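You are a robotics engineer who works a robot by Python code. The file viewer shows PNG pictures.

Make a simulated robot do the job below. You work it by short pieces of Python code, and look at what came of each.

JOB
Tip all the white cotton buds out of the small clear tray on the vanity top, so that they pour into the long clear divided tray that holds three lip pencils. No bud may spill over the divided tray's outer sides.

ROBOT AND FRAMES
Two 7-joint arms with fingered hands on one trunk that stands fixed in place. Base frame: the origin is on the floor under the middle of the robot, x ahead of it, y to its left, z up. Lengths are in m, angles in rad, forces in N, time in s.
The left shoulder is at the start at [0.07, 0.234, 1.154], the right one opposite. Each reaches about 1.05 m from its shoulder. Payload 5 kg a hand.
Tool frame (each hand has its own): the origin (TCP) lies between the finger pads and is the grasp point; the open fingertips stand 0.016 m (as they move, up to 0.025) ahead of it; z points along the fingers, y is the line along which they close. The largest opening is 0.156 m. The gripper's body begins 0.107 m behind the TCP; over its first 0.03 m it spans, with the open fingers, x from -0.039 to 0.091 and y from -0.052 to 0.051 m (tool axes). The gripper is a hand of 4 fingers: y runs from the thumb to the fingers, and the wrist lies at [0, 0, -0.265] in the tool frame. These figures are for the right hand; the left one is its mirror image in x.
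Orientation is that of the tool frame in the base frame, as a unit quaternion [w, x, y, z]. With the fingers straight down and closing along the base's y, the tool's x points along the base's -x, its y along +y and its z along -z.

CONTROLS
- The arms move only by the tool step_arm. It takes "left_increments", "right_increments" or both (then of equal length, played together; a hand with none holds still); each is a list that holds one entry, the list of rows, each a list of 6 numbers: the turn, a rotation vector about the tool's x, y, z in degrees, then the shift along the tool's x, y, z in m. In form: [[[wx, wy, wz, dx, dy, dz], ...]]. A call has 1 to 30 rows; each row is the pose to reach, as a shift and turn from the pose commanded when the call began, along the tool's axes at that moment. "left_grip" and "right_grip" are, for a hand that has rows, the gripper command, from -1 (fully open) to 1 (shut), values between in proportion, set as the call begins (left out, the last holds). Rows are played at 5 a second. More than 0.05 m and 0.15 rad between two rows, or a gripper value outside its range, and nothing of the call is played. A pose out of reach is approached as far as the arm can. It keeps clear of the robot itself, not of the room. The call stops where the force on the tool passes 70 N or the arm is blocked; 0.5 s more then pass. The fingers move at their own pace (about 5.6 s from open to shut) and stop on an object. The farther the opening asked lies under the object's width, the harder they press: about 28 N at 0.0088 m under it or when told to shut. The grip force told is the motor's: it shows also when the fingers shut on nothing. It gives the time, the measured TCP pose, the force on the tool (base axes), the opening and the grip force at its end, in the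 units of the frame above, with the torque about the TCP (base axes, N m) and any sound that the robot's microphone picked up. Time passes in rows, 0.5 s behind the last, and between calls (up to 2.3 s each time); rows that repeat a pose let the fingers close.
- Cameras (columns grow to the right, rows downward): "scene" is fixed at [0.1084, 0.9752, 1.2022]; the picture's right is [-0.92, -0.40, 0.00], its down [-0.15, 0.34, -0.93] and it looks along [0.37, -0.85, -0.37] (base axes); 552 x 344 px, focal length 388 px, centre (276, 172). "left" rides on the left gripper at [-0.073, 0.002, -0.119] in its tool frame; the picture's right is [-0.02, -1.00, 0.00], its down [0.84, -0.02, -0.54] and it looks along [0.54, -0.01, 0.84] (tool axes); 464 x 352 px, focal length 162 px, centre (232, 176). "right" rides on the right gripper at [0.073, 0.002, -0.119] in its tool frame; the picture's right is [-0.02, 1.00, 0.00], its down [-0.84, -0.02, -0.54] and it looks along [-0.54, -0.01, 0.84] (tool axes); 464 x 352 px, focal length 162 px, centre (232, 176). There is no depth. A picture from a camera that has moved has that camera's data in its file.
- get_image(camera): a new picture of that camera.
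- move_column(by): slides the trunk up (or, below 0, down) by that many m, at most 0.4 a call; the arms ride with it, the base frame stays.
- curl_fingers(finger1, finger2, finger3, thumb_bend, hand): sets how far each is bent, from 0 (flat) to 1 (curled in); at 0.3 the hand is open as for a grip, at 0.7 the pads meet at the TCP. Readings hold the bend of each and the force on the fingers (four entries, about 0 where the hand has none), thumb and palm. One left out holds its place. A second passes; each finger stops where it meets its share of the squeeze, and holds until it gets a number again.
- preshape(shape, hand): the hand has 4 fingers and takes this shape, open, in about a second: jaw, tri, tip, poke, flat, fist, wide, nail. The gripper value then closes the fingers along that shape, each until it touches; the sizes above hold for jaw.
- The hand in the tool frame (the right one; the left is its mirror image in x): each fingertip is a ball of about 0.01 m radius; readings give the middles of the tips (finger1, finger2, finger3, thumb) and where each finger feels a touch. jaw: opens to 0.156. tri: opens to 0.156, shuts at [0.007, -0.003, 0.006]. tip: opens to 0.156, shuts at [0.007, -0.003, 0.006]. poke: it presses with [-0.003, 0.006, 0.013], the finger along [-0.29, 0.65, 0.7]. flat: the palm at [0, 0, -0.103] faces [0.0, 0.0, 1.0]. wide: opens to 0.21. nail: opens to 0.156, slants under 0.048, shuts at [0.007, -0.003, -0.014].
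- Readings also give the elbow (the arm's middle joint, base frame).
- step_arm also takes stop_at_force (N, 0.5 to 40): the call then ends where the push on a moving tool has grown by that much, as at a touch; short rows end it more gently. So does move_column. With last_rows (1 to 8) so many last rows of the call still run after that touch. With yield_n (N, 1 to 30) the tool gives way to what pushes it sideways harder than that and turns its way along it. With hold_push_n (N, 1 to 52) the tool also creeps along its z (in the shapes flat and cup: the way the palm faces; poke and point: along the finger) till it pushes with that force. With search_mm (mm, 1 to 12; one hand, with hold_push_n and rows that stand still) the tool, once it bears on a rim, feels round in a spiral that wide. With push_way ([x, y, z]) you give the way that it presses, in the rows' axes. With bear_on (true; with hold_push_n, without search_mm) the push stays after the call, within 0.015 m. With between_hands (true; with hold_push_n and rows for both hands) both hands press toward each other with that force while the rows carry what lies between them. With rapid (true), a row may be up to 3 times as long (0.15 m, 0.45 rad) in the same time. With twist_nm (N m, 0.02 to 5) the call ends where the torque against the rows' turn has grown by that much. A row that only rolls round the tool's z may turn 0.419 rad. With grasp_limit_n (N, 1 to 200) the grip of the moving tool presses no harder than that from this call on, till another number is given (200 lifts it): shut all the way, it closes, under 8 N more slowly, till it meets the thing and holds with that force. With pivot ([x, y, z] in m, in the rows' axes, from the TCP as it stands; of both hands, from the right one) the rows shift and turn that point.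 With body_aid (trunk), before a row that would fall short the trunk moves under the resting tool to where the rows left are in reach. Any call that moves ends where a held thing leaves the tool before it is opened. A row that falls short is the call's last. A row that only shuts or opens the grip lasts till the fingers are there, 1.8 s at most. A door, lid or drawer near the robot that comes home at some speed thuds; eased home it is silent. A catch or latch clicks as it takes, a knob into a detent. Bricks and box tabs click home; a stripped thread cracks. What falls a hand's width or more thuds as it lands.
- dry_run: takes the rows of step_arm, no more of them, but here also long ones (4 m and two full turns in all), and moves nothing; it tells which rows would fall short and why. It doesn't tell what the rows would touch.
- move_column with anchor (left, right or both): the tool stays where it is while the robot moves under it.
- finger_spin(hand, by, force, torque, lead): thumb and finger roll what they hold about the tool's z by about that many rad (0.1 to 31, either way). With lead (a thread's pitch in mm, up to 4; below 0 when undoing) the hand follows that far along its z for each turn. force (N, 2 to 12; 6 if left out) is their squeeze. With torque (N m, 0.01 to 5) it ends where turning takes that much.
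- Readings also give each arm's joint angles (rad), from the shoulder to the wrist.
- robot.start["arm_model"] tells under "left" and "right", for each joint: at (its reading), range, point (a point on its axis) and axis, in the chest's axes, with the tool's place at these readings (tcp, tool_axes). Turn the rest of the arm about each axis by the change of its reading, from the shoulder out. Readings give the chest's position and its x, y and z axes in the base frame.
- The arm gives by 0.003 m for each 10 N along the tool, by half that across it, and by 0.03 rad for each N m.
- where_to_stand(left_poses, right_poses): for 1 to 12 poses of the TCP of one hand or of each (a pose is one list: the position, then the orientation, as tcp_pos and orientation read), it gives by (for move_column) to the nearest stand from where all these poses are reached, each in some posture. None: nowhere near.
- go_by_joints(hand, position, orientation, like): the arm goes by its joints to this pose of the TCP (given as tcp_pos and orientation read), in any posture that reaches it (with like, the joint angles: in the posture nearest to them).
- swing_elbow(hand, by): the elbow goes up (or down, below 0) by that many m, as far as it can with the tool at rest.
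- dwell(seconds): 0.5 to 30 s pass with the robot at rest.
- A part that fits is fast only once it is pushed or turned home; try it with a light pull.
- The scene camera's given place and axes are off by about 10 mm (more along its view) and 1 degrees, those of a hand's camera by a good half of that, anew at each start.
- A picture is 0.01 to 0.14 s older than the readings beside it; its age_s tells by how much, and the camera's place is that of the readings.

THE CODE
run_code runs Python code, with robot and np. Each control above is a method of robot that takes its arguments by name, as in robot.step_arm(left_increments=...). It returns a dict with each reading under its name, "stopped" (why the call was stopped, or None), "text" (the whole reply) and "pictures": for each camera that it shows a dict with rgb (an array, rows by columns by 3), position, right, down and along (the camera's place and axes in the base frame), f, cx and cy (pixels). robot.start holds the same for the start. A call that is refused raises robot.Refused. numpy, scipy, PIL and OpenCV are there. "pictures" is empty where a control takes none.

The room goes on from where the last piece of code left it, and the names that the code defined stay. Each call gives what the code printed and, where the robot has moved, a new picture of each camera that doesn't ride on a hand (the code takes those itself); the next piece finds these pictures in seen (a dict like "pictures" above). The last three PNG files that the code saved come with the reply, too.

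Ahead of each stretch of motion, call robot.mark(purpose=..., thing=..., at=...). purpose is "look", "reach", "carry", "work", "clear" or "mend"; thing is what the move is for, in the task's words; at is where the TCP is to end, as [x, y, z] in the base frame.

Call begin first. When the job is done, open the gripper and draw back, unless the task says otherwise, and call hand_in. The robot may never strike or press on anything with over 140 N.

Request:
begin()

```text
The code runs in /workdir/runs/start0.
time: 0.0
left_tcp_pos: [0.4273, 0.5281, 1.1339]
left_orientation: [0.0, 0.0, 1.0, 0.001]
left_force: [0.9, 0.0, -1.1]
left_wrist_torque: [0.0, -0.01, 0.01]
left_finger_gap: 0.1559
left_gripper_force: 0.1
left_shape: jaw
left_bend: [0.3, 0.3, 0.3, 0.3]
left_finger forces: [0.0, 0.1, 0.0, 0.0, 0.0, 0.0]
left_fingertips: [[-0.0219, 0.088, 0.0065], [0.0221, 0.0882, 0.0058], [0.0217, -0.0873, 0.0056], [-0.0217, -0.0875, 0.0061]]
left_joint angles: [0.534, 2.082, -0.337, 1.695, -1.1, 1.751, -1.623]
left_elbow: [0.0135, 0.5468, 1.308]
right_tcp_pos: [0.614, 0.0606, 1.1242]
right_orientation: [0.0, 0.001, 1.0, 0.0]
right_force: [-0.3, -0.5, -0.4]
right_wrist_torque: [0.0, -0.02, 0.0]
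right_finger_gap: 0.1557
right_gripper_force: 0.1
right_shape: jaw
right_bend: [0.3, 0.3, 0.3, 0.3]
right_finger forces: [0.1, 0.0, 0.0, 0.0, 0.1, 0.0]
right_fingertips: [[0.0213, 0.0867, 0.0055], [-0.0218, 0.087, 0.0064], [-0.0224, -0.087, 0.0062], [0.0216, -0.087, 0.0056]]
right_joint angles: [1.686, 0.222, -1.162, 1.482, 1.653, -2.011, -0.269]
right_elbow: [0.4149, -0.2816, 1.2078]
trunk travel left (down, up): [-0.539, 0.401]
chest position: [0.0001, 0.0007, 1.1543]
chest axes: [[1.0, 0.0004, -0.0001], [-0.0004, 1.0, -0.0002], [0.0001, 0.0002, 1.0]]
at 0 s; pictures: scene
```

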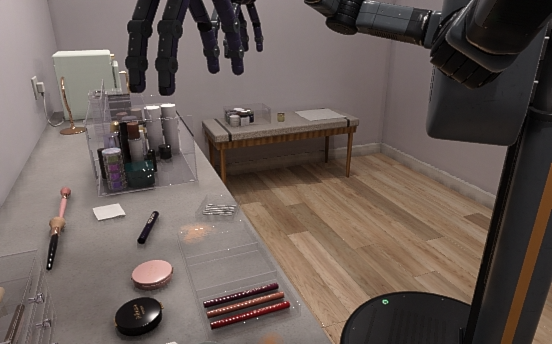

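```python
from PIL import Image
import json
print(robot.start.keys())
def save(name, rgb, k=2):
    im=Image.fromarray(np.asarray(rgb).astype(np.uint8))
    im=im.resize((im.width*k, im.height*k), Image.LANCZOS)
    im.save(name)
P0={}
for c in ['scene','left','right']:
    r=robot.get_image(camera=c)
    p=r['pictures'][c]; P0[c]=p
    print(c,{k:v for k,v in p.items() if k!='rgb'})
    save(c+'.png',p['rgb'],3)
print(robot.start['arm_model'])
```

```text
dict_keys(['stopped', 'text', 'time', 'left_tcp_pos', 'left_orientation', 'left_force', 'left_wrist_torque', 'left_finger_gap', 'left_gripper_force', 'left_shape', 'left_bend', 'left_finger forces', 'left_fingertips', 'left_joint angles', 'left_elbow', 'right_tcp_pos', 'right_orientation', 'right_force', 'right_wrist_torque', 'right_finger_gap', 'right_gripper_force', 'right_shape', 'right_bend', 'right_finger forces', 'right_fingertips', 'right_joint angles', 'right_elbow', 'trunk travel left (down, up)', 'chest position', 'chest axes', 'pictures', 'arm_model'])
scene {'position': array([0.1084, 0.9752, 1.2022]), 'right': array([-0.9175, -0.3976,  0.    ]), 'down': array([-0.1483,  0.3423, -0.9278]), 'along': array([ 0.3689, -0.8513, -0.3731]), 'f': 388.2, 'cx': 276.0, 'cy': 172.0, 'age_s': 0.032}
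left {'position': array([0.5011, 0.5296, 1.254 ]), 'right': array([ 2.400e-02, -9.997e-01,  9.000e-04]), 'down': array([-0.8375, -0.0197,  0.5461]), 'along': array([-0.5459, -0.0138, -0.8378]), 'f': 161.9, 'cx': 232.0, 'cy': 176.0, 'age_s': 0.037}
right {'position': array([0.5409, 0.0615, 1.2436]), 'right': array([ 0.0223,  0.9997, -0.    ]), 'down': array([ 0.839 , -0.0188,  0.5439]), 'along': array([ 0.5438, -0.0122, -0.8392]), 'f': 161.9, 'cx': 232.0, 'cy': 176.0, 'age_s': 0.032}
{'left': {'at': [0.53407, 2.08183, -0.3365, 1.69559, -1.09973, 1.75022, -1.62281], 'range': [[-1.15192, 2.96706], [-0.40143, 2.56563], [-2.56563, 2.56563], [0.03491, 2.51327], [-2.86234, 2.86234], [-2.00713, 2.00713], [-3.00197, 3.00197]], 'point': [[0.0698, 0.1567, 0.0001], [0.0698, 0.2333, 0.0001], [0.0436, 0.3253, 0.0445], [0.0138, 0.5451, 0.1558], [0.1425, 0.5812, 0.1946], [0.4285, 0.5283, 0.2458], [0.4285, 0.5283, 0.1908]], 'axis': [[0.0, -1.0, -0.0002], [0.8607, -0.0001, 0.5091], [0.249, -0.8722, -0.4211], [0.135, 0.4618, -0.8767], [-0.9826, -0.0516, -0.1785], [-0.0525, 0.9986, 0.0003], [-0.0001, -0.0003, 1.0]], 'slides': [False, False, False, False, False, False, False], 'tcp': [0.4285, 0.5283, -0.0188], 'tool_axes': [[-1.0, -0.0005, -0.0001], [-0.0005, 1.0, 0.0003], [0.0001, 0.0003, -1.0]]}, 'right': {'at': [1.68599, 0.22131, -1.16326, 1.48144, 1.65318, -2.0101, -0.2693], 'range': [[-1.15192, 2.96706], [-0.40143, 2.56563], [-2.56563, 2.56563], [0.03491, 2.51327], [-2.86234, 2.86234], [-2.00713, 2.00713], [-3.00197, 3.00197]], 'point': [[0.0698, -0.1573, 0.0001], [0.0698, -0.2339, 0.0], [0.172, -0.257, 0.0119], [0.4155, -0.2816, 0.0532], [0.4792, -0.1734, 0.1132], [0.6137, 0.0593, 0.2354], [0.6137, 0.0593, 0.1804]], 'axis': [[0.0, -1.0, -0.0002], [0.1151, 0.0002, -0.9934], [0.9691, -0.2195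, 0.1122], [-0.1921, -0.3869, 0.9019], [0.2404, 0.8724, 0.4255], [0.9641, -0.2657, 0.0001], [0.0002, 0.0002, -1.0]], 'slides': [False, False, False, False, False, False, False], 'tcp': [0.6138, 0.0594, -0.0292], 'tool_axes': [[-1.0, -0.0003, -0.0002], [-0.0003, 1.0, 0.0002], [0.0002, 0.0002, -1.0]]}}
at 0 s; pictures: scene.png, left.png, right.png
```

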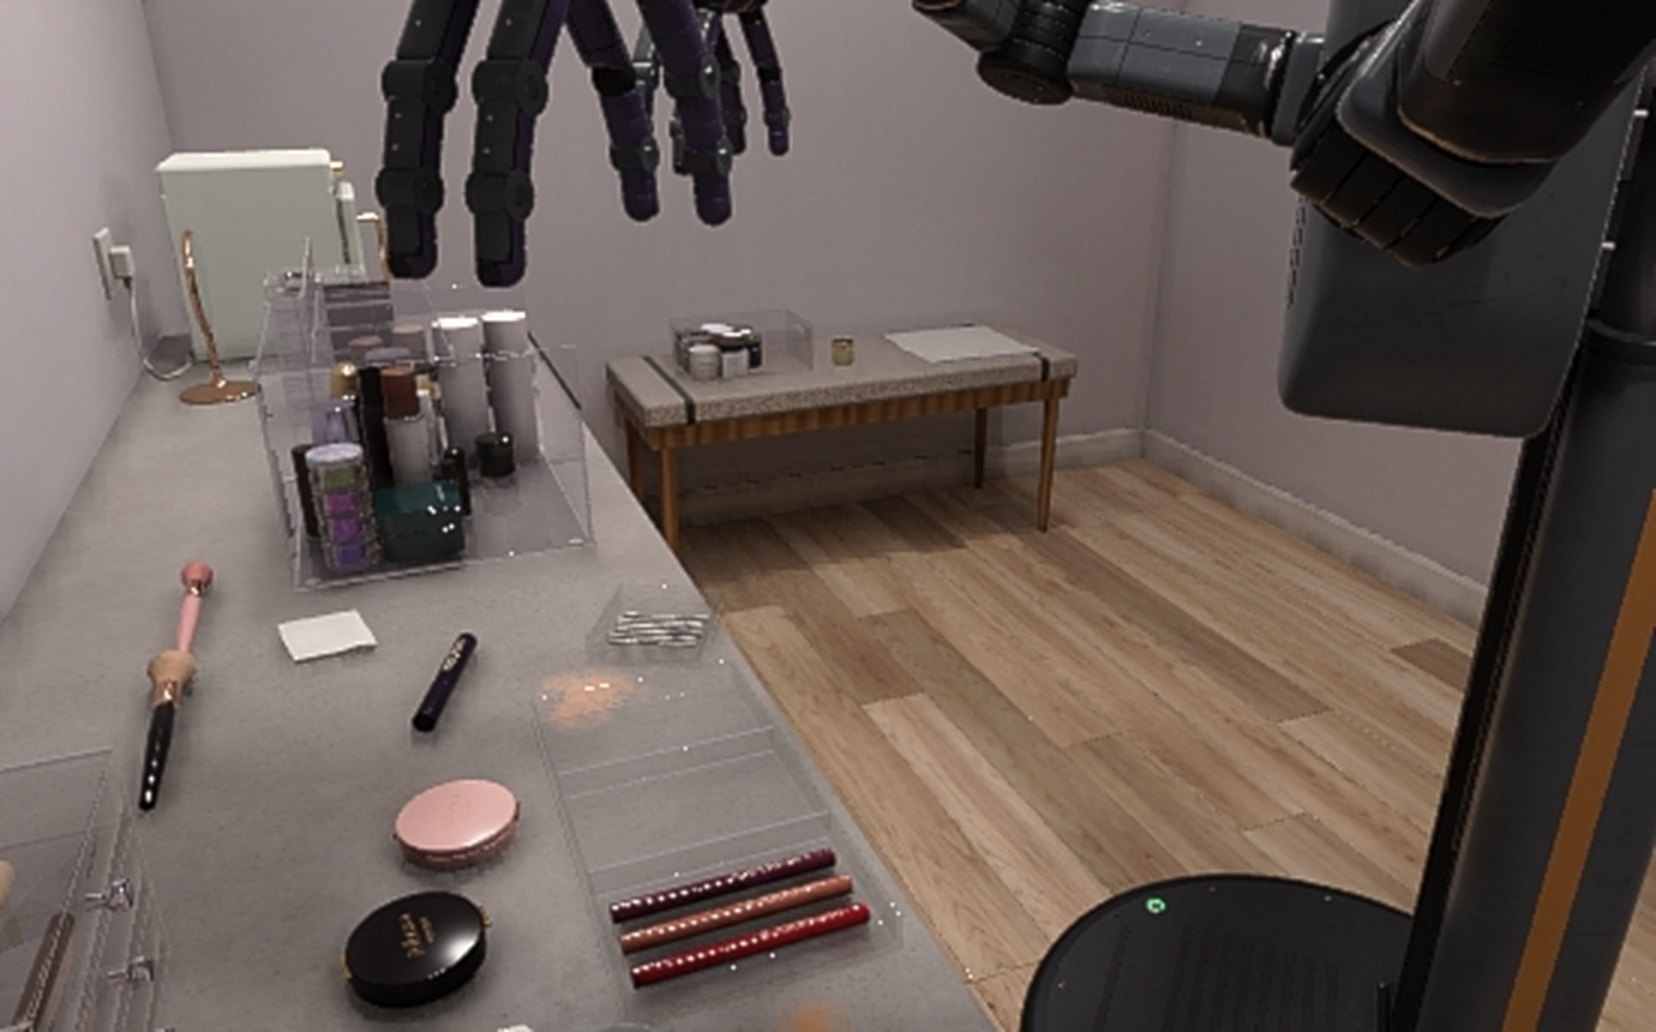

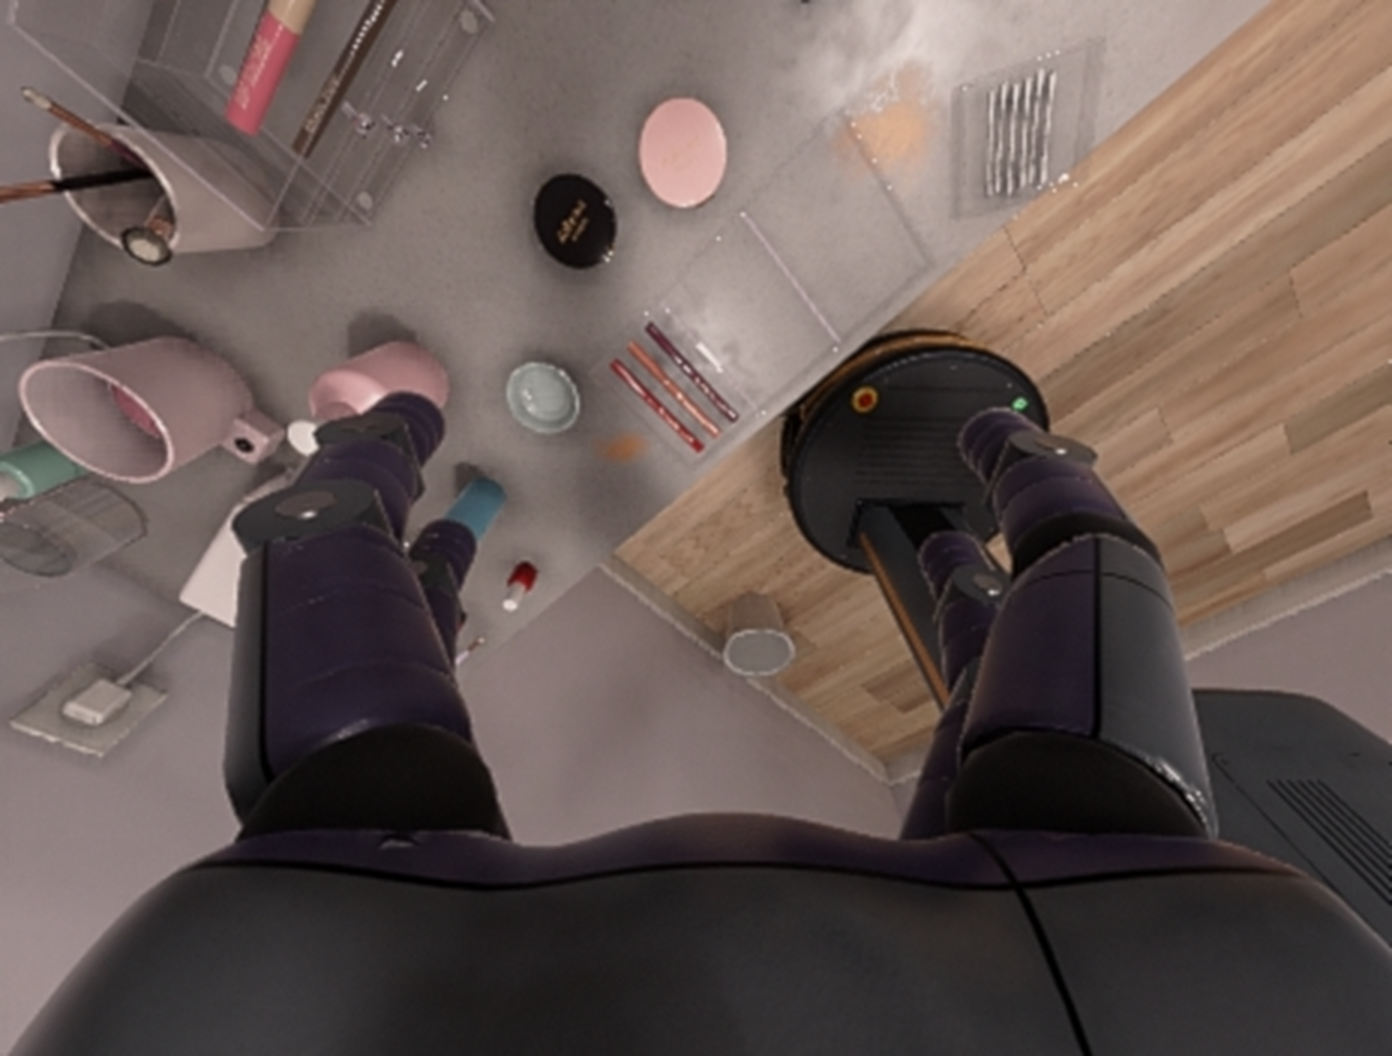

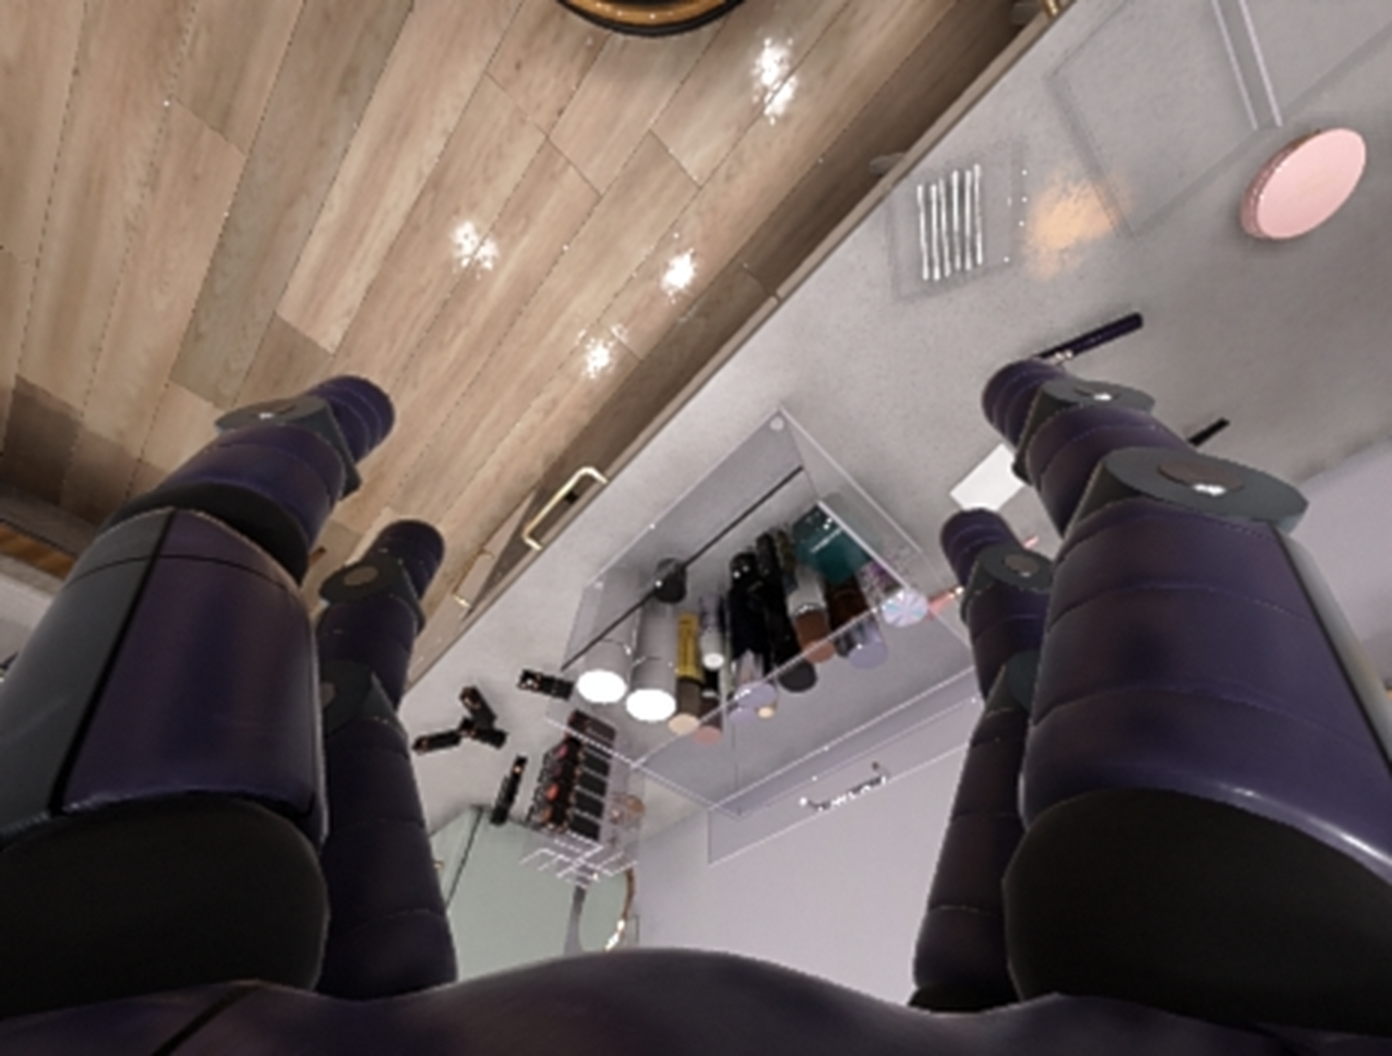

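```python
def ray(p,u,v):
    d=p['along']+p['right']*(u-p['cx'])/p['f']+p['down']*(v-p['cy'])/p['f']
    return np.array(p['position']),d/np.linalg.norm(d)
def tri(obs):
    A=np.zeros((3,3));b=np.zeros(3)
    for p,u,v in obs:
        o,d=ray(p,u,v);M=np.eye(3)-np.outer(d,d);A+=M;b+=M@o
    x=np.linalg.solve(A,b)
    return x,[round(float(np.linalg.norm(np.cross(x-ray(p,u,v)[0],ray(p,u,v)[1]))),4) for p,u,v in obs]
def proj(p,X):
    d=np.asarray(X)-p['position'];z=d@p['along']
    return np.array([p['cx']+p['f']*(d@p['right'])/z,p['cy']+p['f']*(d@p['down'])/z]).T
def onz(p,u,v,z):
    o,d=ray(p,u,v);return o+d*(z-o[2])/d[2]
def crop(name,p,box,k=8,contrast=True):
    a=np.asarray(p['rgb']).astype(float)[box[1]:box[3],box[0]:box[2]]
    if contrast:
        lo,hi=np.percentile(a,1),np.percentile(a,99.5);a=np.clip((a-lo)/(hi-lo),0,1)*255
    im=Image.fromarray(a.astype(np.uint8));im=im.resize((im.width*k,im.height*k),Image.BICUBIC);im.save(name);return im
S,L,Rr=P0['scene'],P0['left'],P0['right']
print('pink',tri([(S,456/3,815/3),(L,683/3,152/3),(Rr,1308/3,180/3)]))
print('black',tri([(S,414/3,938/3),(L,573/3,220/3)]))
print('red pencil a',tri([(S,636/3,977/3),(L,614/3,364/3)]))
print('red pencil b',tri([(S,868/3,912/3),(L,701/3,449/3)]))
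print('buds',tri([(S,660/3,628/3),(L,1020/3,135/3),(Rr,951/3,222/3)]))
print('mascara',tri([(S,423/3,724/3),(Rr,1141/3,320/3)]))
crop('a.png',S,(165,180,315,344),7)
crop('b.png',L,(190,0,380,165),7)
crop('c.png',Rr,(280,0,464,120),7)
```

```text
pink (array([0.53514484, 0.53860434, 0.78171965]), [0.0017, 0.0044, 0.0057])
black (array([0.49108046, 0.62860879, 0.78111069]), [0.0023, 0.0023])
red pencil a (array([0.37479517, 0.60358356, 0.77725671]), [0.0022, 0.0022])
red pencil b (array([0.28746901, 0.51677781, 0.77745087]), [0.0035, 0.0035])
buds (array([0.55530994, 0.27442654, 0.77259693]), [0.004, 0.0047, 0.0051])
mascara (array([0.63080935, 0.45965742, 0.77599581]), [0.0006, 0.0006])
at 0 s; pictures: a.png, b.png, c.png
```

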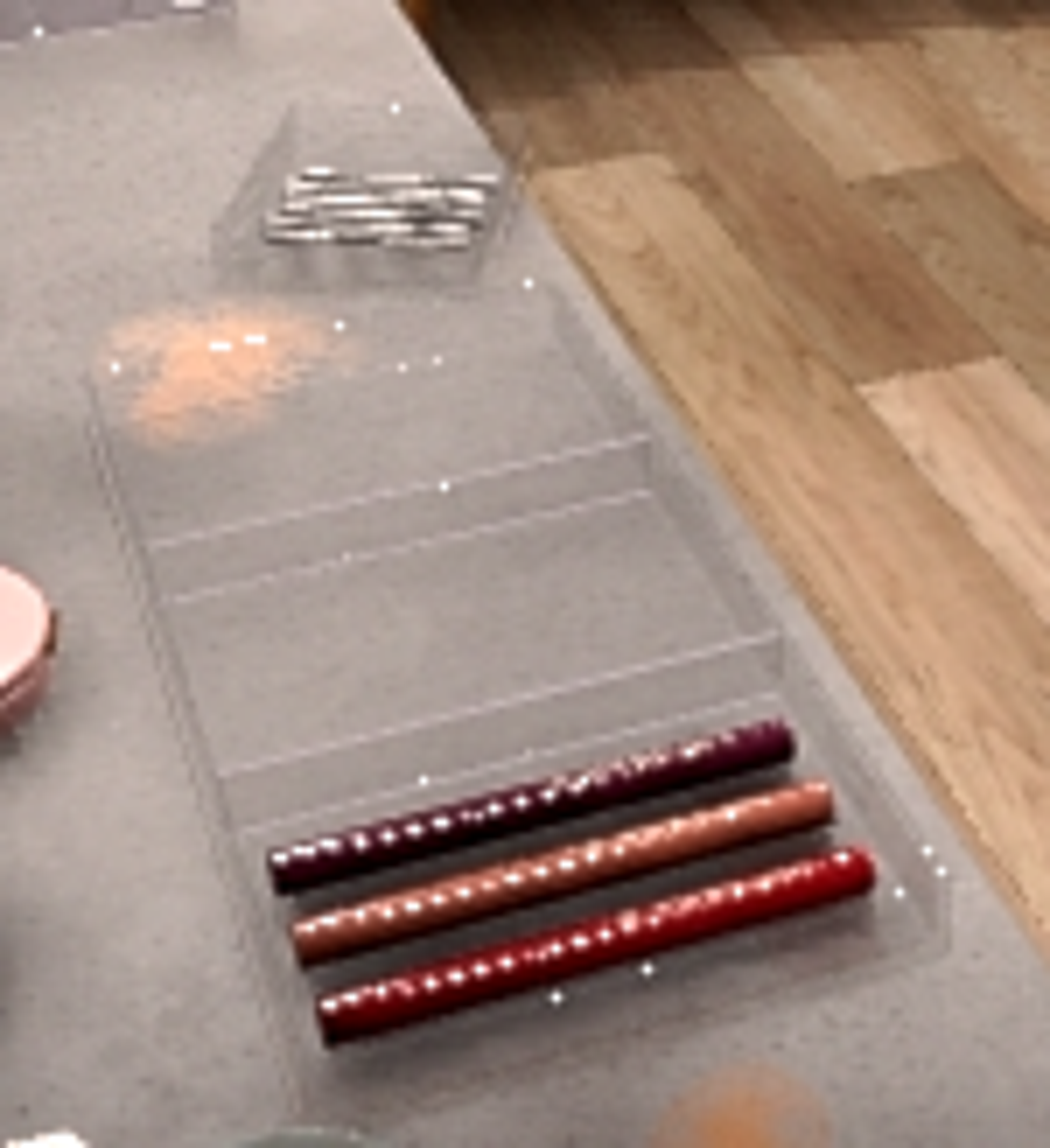

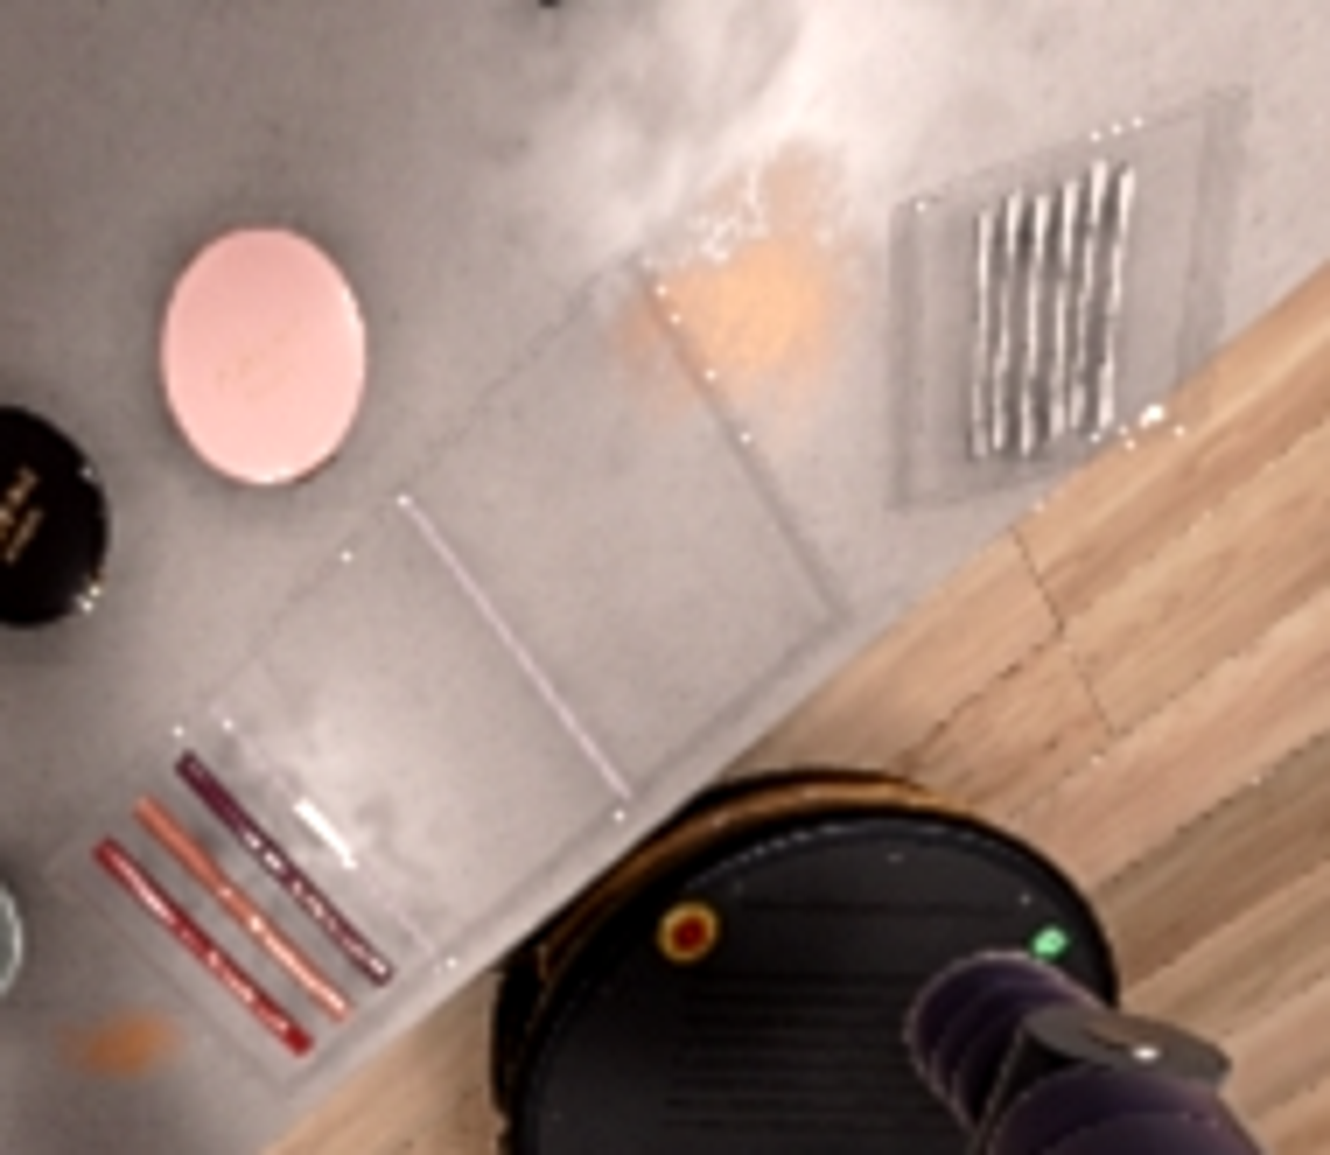

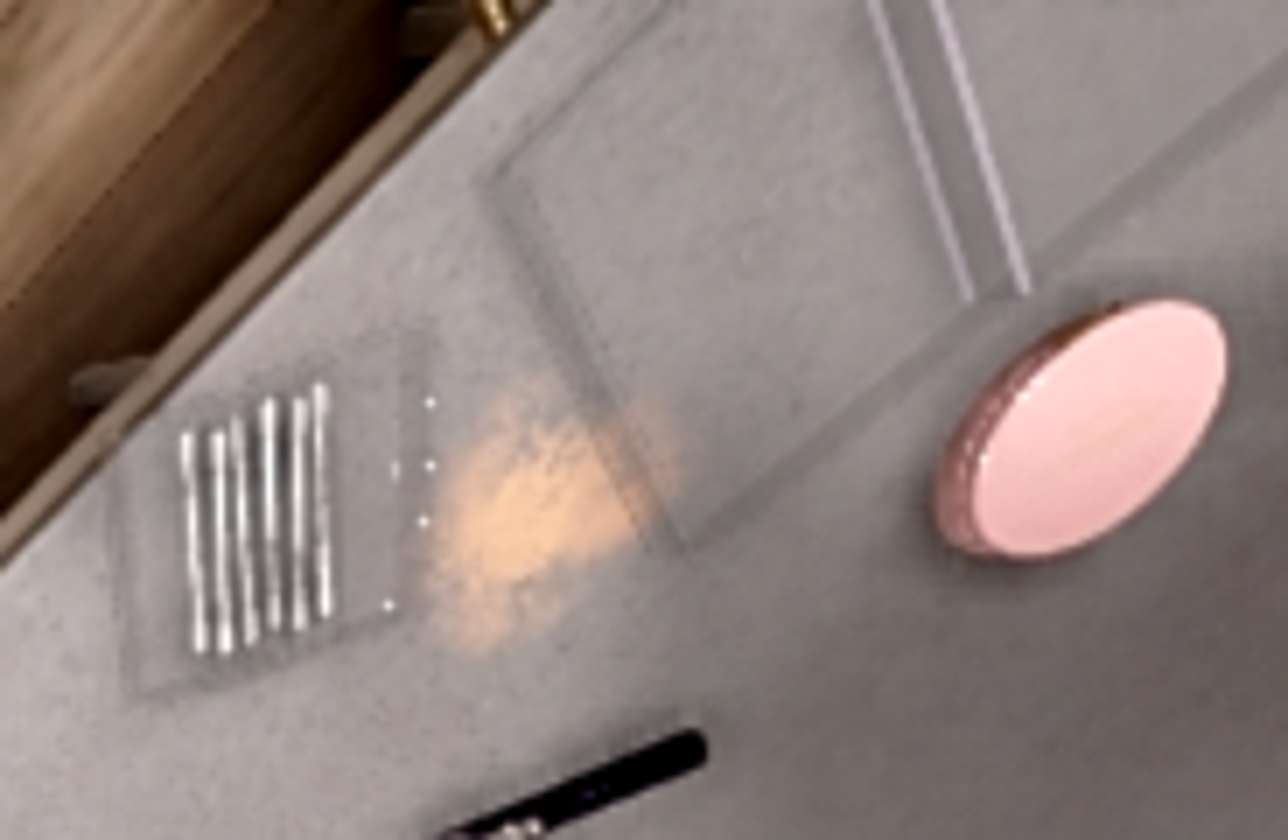

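```python
import cv2
def avg(c,n=6):
    ps=[robot.get_image(camera=c)['pictures'][c] for i in range(n)]
    p=dict(ps[-1]);p['rgb']=np.mean([np.asarray(q['rgb']).astype(float) for q in ps],0)
    print(c,'diff',np.abs(np.asarray(ps[0]['rgb']).astype(float)-np.asarray(ps[-1]['rgb'])).mean())
    return p
def ortho(name,p,z,x0,x1,y0,y1,res=0.0004,grid=0.02,lo=None,hi=None):
    # image up = +x, left = +y
    xs=np.arange(x1,x0,-res);ys=np.arange(y1,y0,-res)
    X,Y=np.meshgrid(xs,ys,indexing='ij')
    uv=proj(p,np.stack([X.ravel(),Y.ravel(),np.full(X.size,z)],1)).reshape(X.shape+(2,)).astype(np.float32)
    a=cv2.remap(np.asarray(p['rgb']).astype(np.float32),uv[...,0]-0.5,uv[...,1]-0.5,cv2.INTER_CUBIC)
    if lo is None: lo,hi=np.percentile(a[a>0],3),np.percentile(a,99)
    a=(np.clip((a-lo)/(hi-lo),0,1)*255).astype(np.uint8).copy()
    for gx in np.arange(np.ceil(x0/grid)*grid,x1,grid):
        r=int(round((x1-gx)/res));cv2.putText(a,'%.2f'%gx,(0,r+4),0,0.4,(255,255,0),1)
        for gy in np.arange(np.ceil(y0/grid)*grid,y1,grid):
            c=int(round((y1-gy)/res));cv2.circle(a,(c,r),1,(0,255,0),-1)
    for gy in np.arange(np.ceil(y0/grid)*grid,y1,grid):
        c=int(round((y1-gy)/res));cv2.putText(a,'%.2f'%gy,(c-14,12),0,0.4,(255,255,0),1)
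    Image.fromarray(a).save(name);return a
S=avg('scene');L=avg('left');Rr=avg('right')
for n,p in [('a.png',S),('b.png',L),('c.png',Rr)]:
    ortho(n,p,0.768,0.24,0.68,0.18,0.66,0.00045)
```

```text
scene diff 0.799420360071902
left diff 6.0371277429467085
right diff 3.086353840125392
at 0 s; pictures: a.png, b.png, c.png
```

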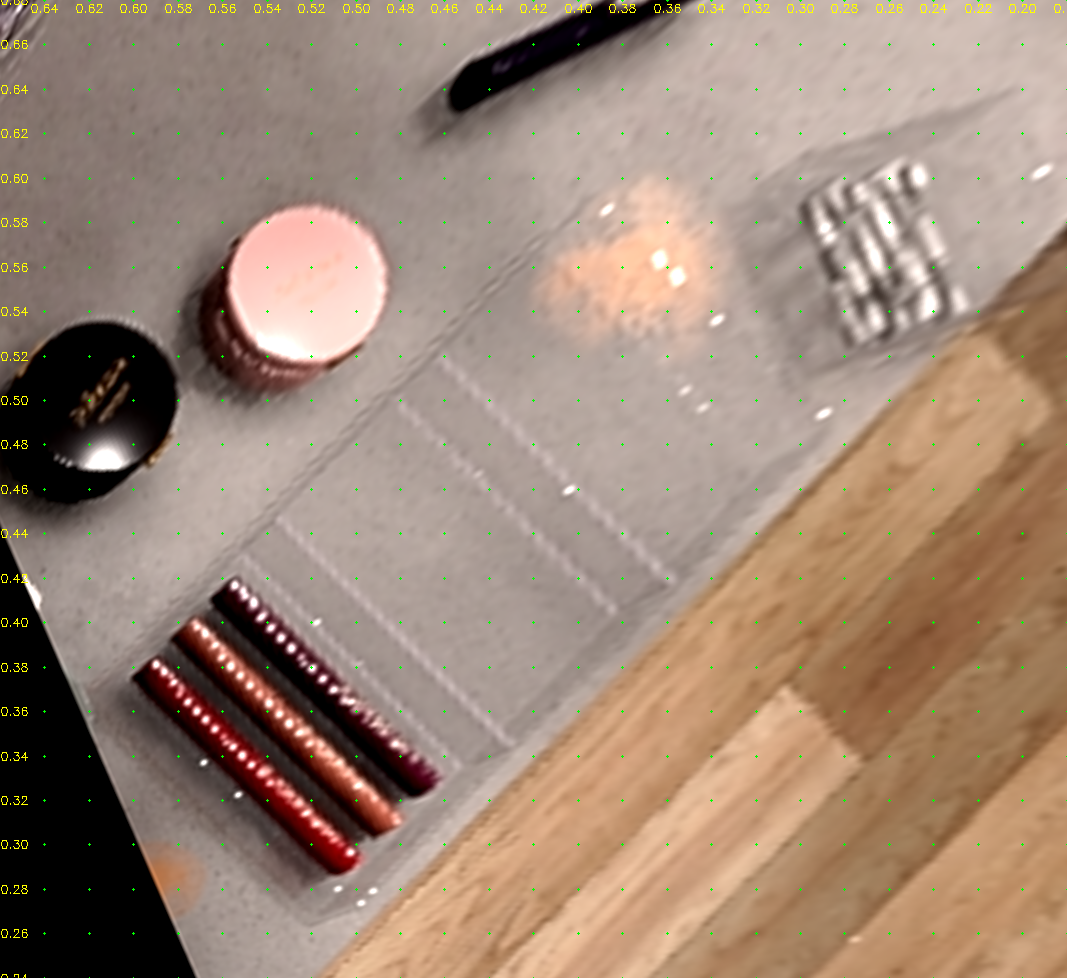

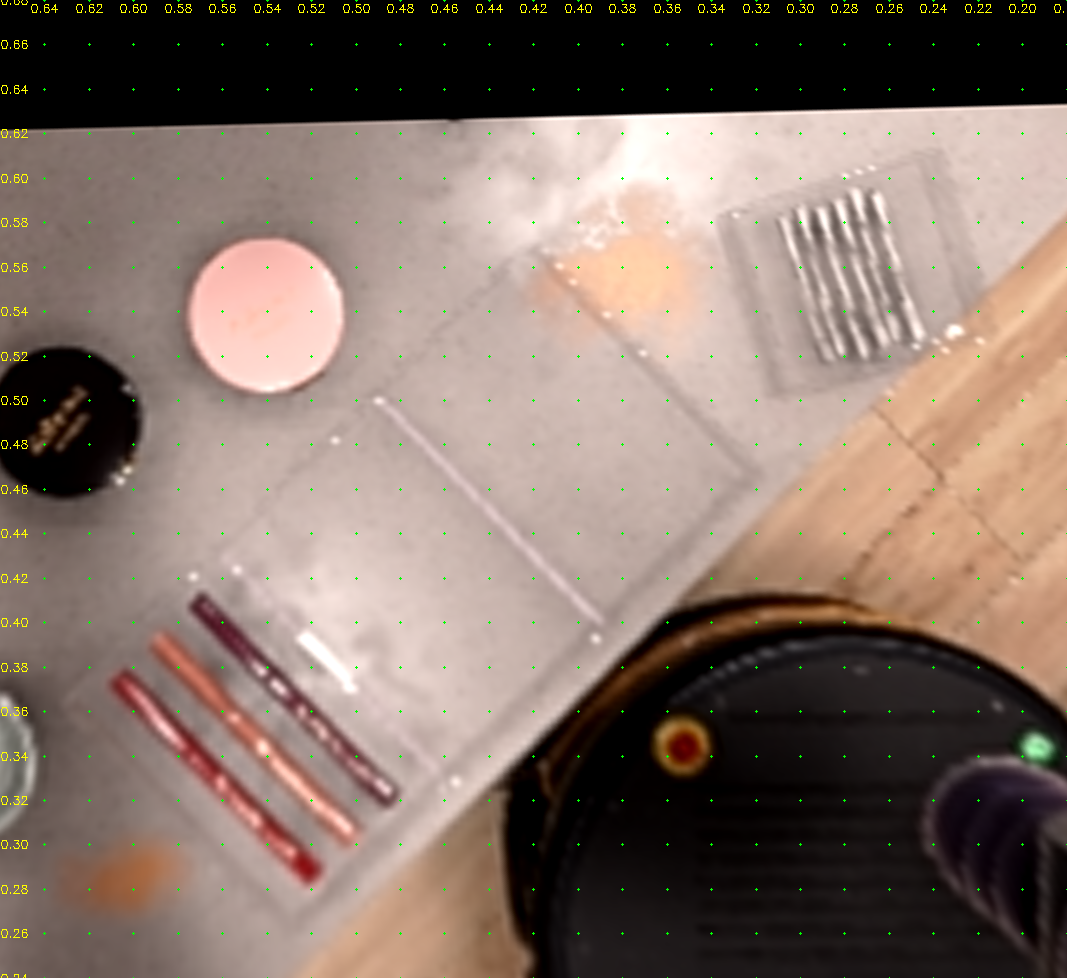

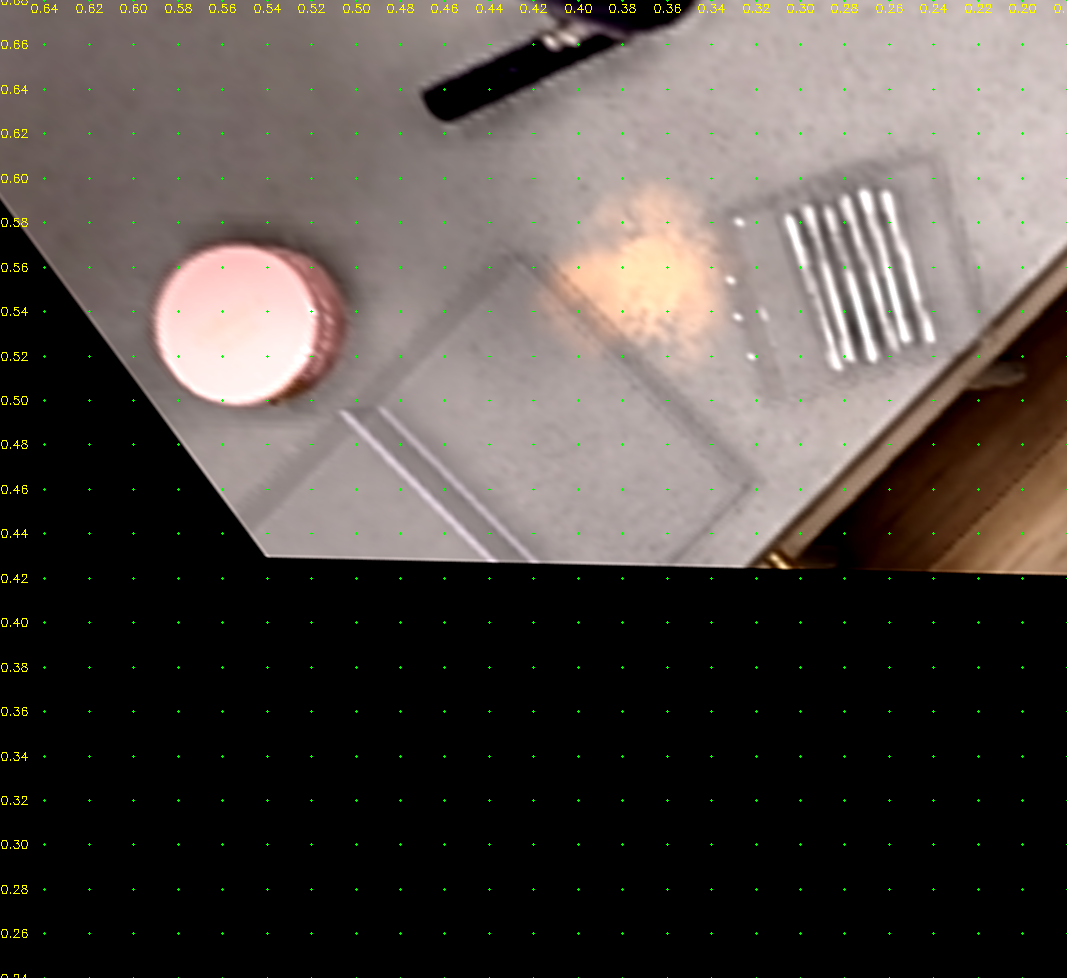

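```python
L=avg('left',24);Rr=avg('right',16)
def crop2(name,p,box,k,lo,hi):
    a=np.asarray(p['rgb']).astype(np.float32)[box[1]:box[3],box[0]:box[2]]
    a=cv2.resize(a,None,fx=k,fy=k,interpolation=cv2.INTER_CUBIC)
    m=np.median(a.reshape(-1,3),0)
    a=np.clip((a-m-lo)/(hi-lo),0,1)*255
    Image.fromarray(a.astype(np.uint8)).save(name);return a.astype(np.uint8)
crop2('a.png',S,(185,185,250,230),18,-30,25)
crop2('b.png',L,(305,0,380,82),14,-30,25)
crop2('c.png',Rr,(285,38,355,108),15,-30,25)
```

```text
left diff 6.511161588949843
right diff 2.7231154486677114
at 0 s; pictures: a.png, b.png, c.png
```

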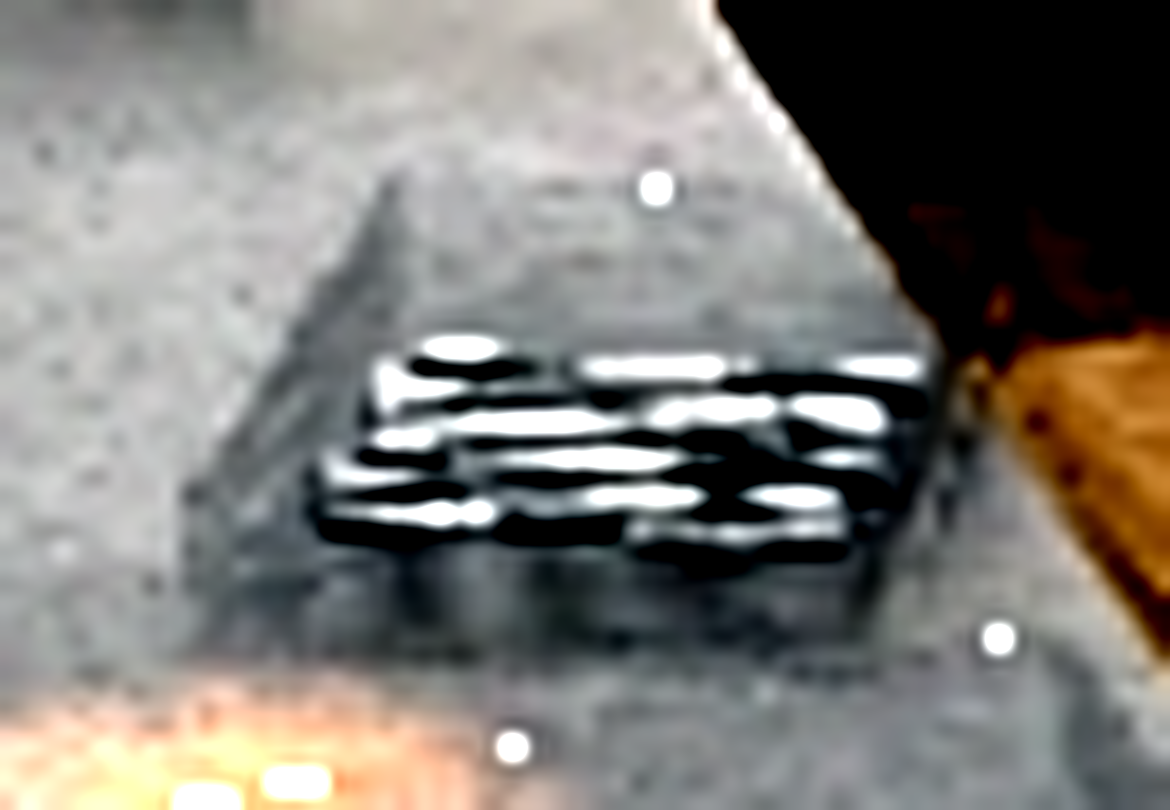

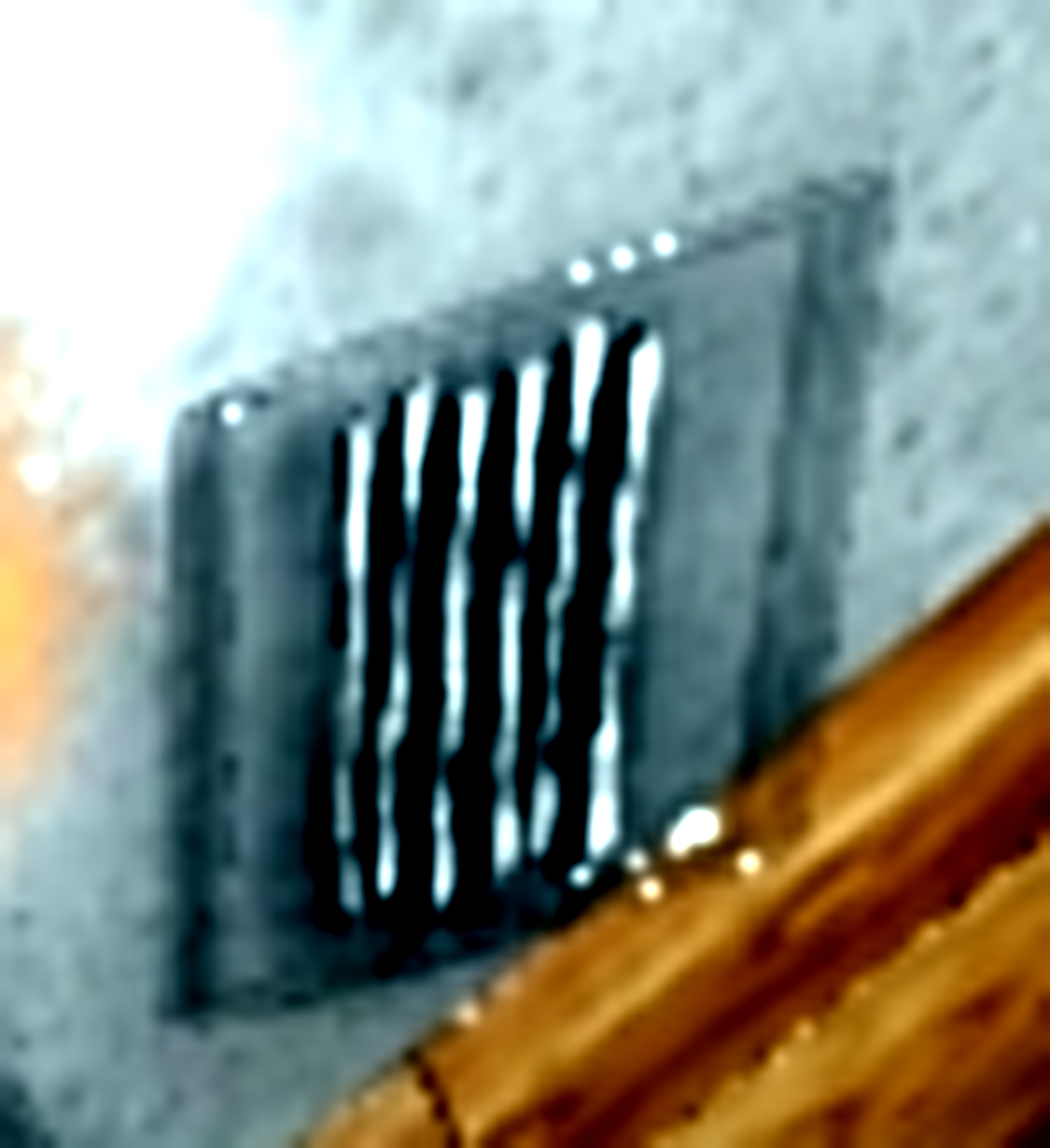

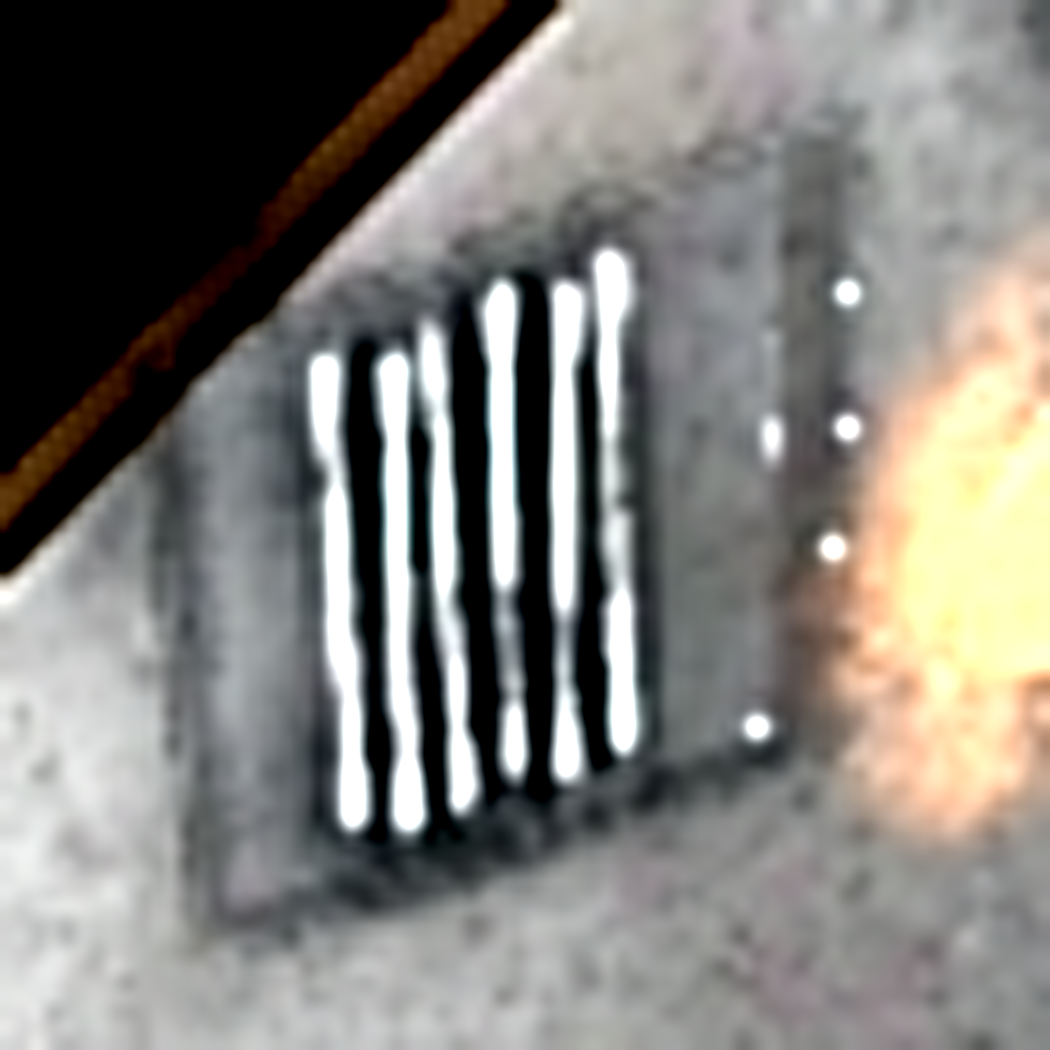

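```python
from scipy.spatial.transform import Rotation as Rot, Slerp
from scipy.optimize import least_squares
def adj(p,d):
    q=dict(p);Rm=Rot.from_rotvec(d[3:6]).as_matrix()
    q['position']=p['position']+d[:3]
    for k in ['right','down','along']: q[k]=Rm@p[k]
    return q
cL=lambda x,y:(305+x/14,y/14); cR=lambda x,y:(285+x/15,38+y/15); cS=lambda x,y:(185+x/18,185+y/18)
dS=lambda x,y:(165+x/7,180+y/7); dL=lambda x,y:(190+x/7,y/7); dR=lambda x,y:(280+x/7,y/7)
pts=[] # (height above the top or None, obs)
for a,b in zip([(360,425),(422,382),(475,392),(533,362),(591,320),(650,337),(350,910),(385,895),(442,905),(505,870),(542,855),(600,855)],
               [(623,752),(567,780),(514,776),(462,810),(408,830),(354,830),(610,252),(567,284),(502,283),(430,322),(396,354),(326,354)]):
    pts.append((0.005,[(1,cL(*a)),(2,cR(*b))]))
for a,b in zip([(272,872),(295,946),(322,1022),(793,740),(832,802),(873,868)],[(183,760),(140,803),(101,846),(388,978),(347,1015),(307,1050)]):
    pts.append((0.007,[(0,dS(*a)),(1,dL(*b))]))
pts.append((None,[(0,(456/3,815/3)),(1,dL(264,356)),(2,dR(1098,428))]))
pts.append((None,[(0,(414/3,938/3)),(1,(573/3,220/3))]))
pts.append((0.007,[(0,(423/3,724/3)),(2,(1141/3,320/3))]))
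# box corners: (cam, su, sv, top, uv)
small=[(1,1,1,0,cL(178,412)),(1,-1,1,0,cL(165,1020)),(1,1,-1,1,cL(892,175)),(2,1,-1,0,cR(195,938)),(2,-1,1,1,cR(855,105)),(2,-1,1,0,cR(785,135)),(2,1,1,0,cR(785,765)),
       (0,1,1,1,cS(185,490)),(0,1,1,0,cS(200,648)),(0,1,-1,1,cS(395,168)),(0,-1,1,0,cS(868,678))]
big=[(0,1,-1,1,dS(85,368)),(0,-1,-1,1,dS(552,285)),(0,-1,1,1,dS(948,875)),(0,-1,1,0,dS(945,950)),(0,1,1,0,dS(302,1125)),
     (1,1,-1,1,dL(640,250)),(1,-1,-1,1,dL(852,615)),(1,-1,1,1,dL(285,1098)),(2,-1,-1,0,dR(472,185)),(2,1,-1,0,dR(668,555))]
def boxpt(b,zt,su,sv,h):
    u=np.array([np.cos(b[2]),np.sin(b[2]),0]);v=np.array([-u[1],u[0],0])
    return np.array([b[0],b[1],zt+h*b[5]])+su*b[3]/2*u+sv*b[4]/2*v
cams=[S,L,Rr]
X0=[tri([(cams[c],*uv) for c,uv in o])[0] for h,o in pts]
def res(x):
    cs=[adj(cams[i],x[6*i:6*i+6]) for i in range(3)];zt=x[18];r=[]
    for i,(sp,sr) in enumerate([(0.008,0.012),(0.004,0.007),(0.004,0.007)]):
        r+=list(x[6*i:6*i+3]/sp)+list(x[6*i+3:6*i+6]/sr)
    for b,ob in [(x[19:25],small),(x[25:31],big)]:
        for c,su,sv,h,uv in ob: r+=list((proj(cs[c],boxpt(b,zt,su,sv,h))-uv)/0.8)
    for j,(h,o) in enumerate(pts):
        X=x[31+3*j:34+3*j]
        if h is not None: r.append((X[2]-zt-h)/0.001)
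        for c,uv in o: r+=list((proj(cs[c],X)-uv)/0.6)
    return np.array(r)
x0=np.r_[np.zeros(18),0.767,0.556,0.273,0.3,0.087,0.095,0.025,0.415,0.475,0.77,0.143,0.29,0.025,np.ravel(X0)]
sol=least_squares(res,x0,loss='soft_l1');x=sol.x
np.set_printoptions(precision=4,suppress=True,linewidth=150)
sd=np.sqrt(np.diag(np.linalg.inv(sol.jac.T@sol.jac)))
print(x[:18].reshape(3,6));print('zt',x[18],sd[18]);print(x[19:25],sd[19:25],np.degrees(x[21]));print(x[25:31],sd[25:31],np.degrees(x[27]));print(np.sqrt(np.mean(sol.fun**2)));print(sol.fun[18:60].reshape(-1,2).T)
ZT=x[18];SB=x[19:25].copy();BB=x[25:31].copy();DC=x[:18].reshape(3,6).copy()
CS=[adj(cams[i],DC[i]) for i in range(3)]
print('organizer corner',onz(CS[2],780/3,408/3,ZT),onz(CS[0],592/3,545/3,ZT),onz(CS[0],295/3,588/3,ZT),onz(CS[2],588/3,580/3,ZT))
print('org top',tri([(CS[0],580/3,408/3),(CS[2],803/3,467/3)]),tri([(CS[0],530/3,335/3),(CS[2],562/3,668/3)]))
for n,uv in dict(dish=(543,397),pinkbottle=(395,385),blue=(483,495),red=(523,575),mug=(200,385),edge1=(615,552),edge2=(1270,5)).items(): print(n,onz(CS[1],uv[0]/3,uv[1]/3,ZT))
```

```text
[[-0.0004  0.0015 -0.0015 -0.001  -0.0005 -0.0038]
 [-0.0011 -0.0012  0.007  -0.0097 -0.0005  0.0065]
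 [ 0.0012  0.0008 -0.0049 -0.0033 -0.0003 -0.007 ]]
zt 0.7664216964963156 0.0073430803540781705
[0.5576 0.2697 0.2887 0.0871 0.0957 0.0204] [0.0039 0.004  0.0138 0.0015 0.0022 0.0019] 16.54110206319384
[0.4169 0.468  0.783  0.1441 0.2898 0.0193] [0.0036 0.0039 0.0075 0.0019 0.0033 0.0014] 44.864087683173345
0.44659391767489354
[[ 0.2318  0.3012  0.466   0.7377  0.759   0.2299 -0.7744  0.0811 -0.099   0.2263  0.1086  0.2419  0.3557 -0.605  -0.4224  0.7404 -0.7723  0.2529
   0.1932  0.6189 -1.2997]
 [-0.1761 -0.2422 -0.6671 -0.1786  0.433  -0.5832 -1.7007  0.4936 -0.5774  0.5506  0.0561  0.3895 -0.4864  0.1781 -0.8611  0.8571 -0.8944  0.4113
   0.4274 -0.2216  0.1539]]
organizer corner [0.7078 0.1397 0.7664] [0.7107 0.1364 0.7664] [0.8942 0.3178 0.7664] [ 0.9218 -0.0852  0.7664]
org top (array([0.7087, 0.1388, 0.9011]), [0.0011, 0.0011]) (array([ 0.9315, -0.0878,  0.899 ]), [0.0011, 0.0011])
dish [0.3354 0.6759 0.7664]
pinkbottle [0.3437 0.8235 0.7664]
blue [0.2179 0.7613 0.7664]
red [0.1005 0.7345 0.7664]
mug [0.3384 1.0189 0.7664]
edge1 [0.1399 0.6138 0.7664]
edge2 [0.6374 0.1137 0.7664]
at 0 s; pictures: none, as the robot has not moved
```

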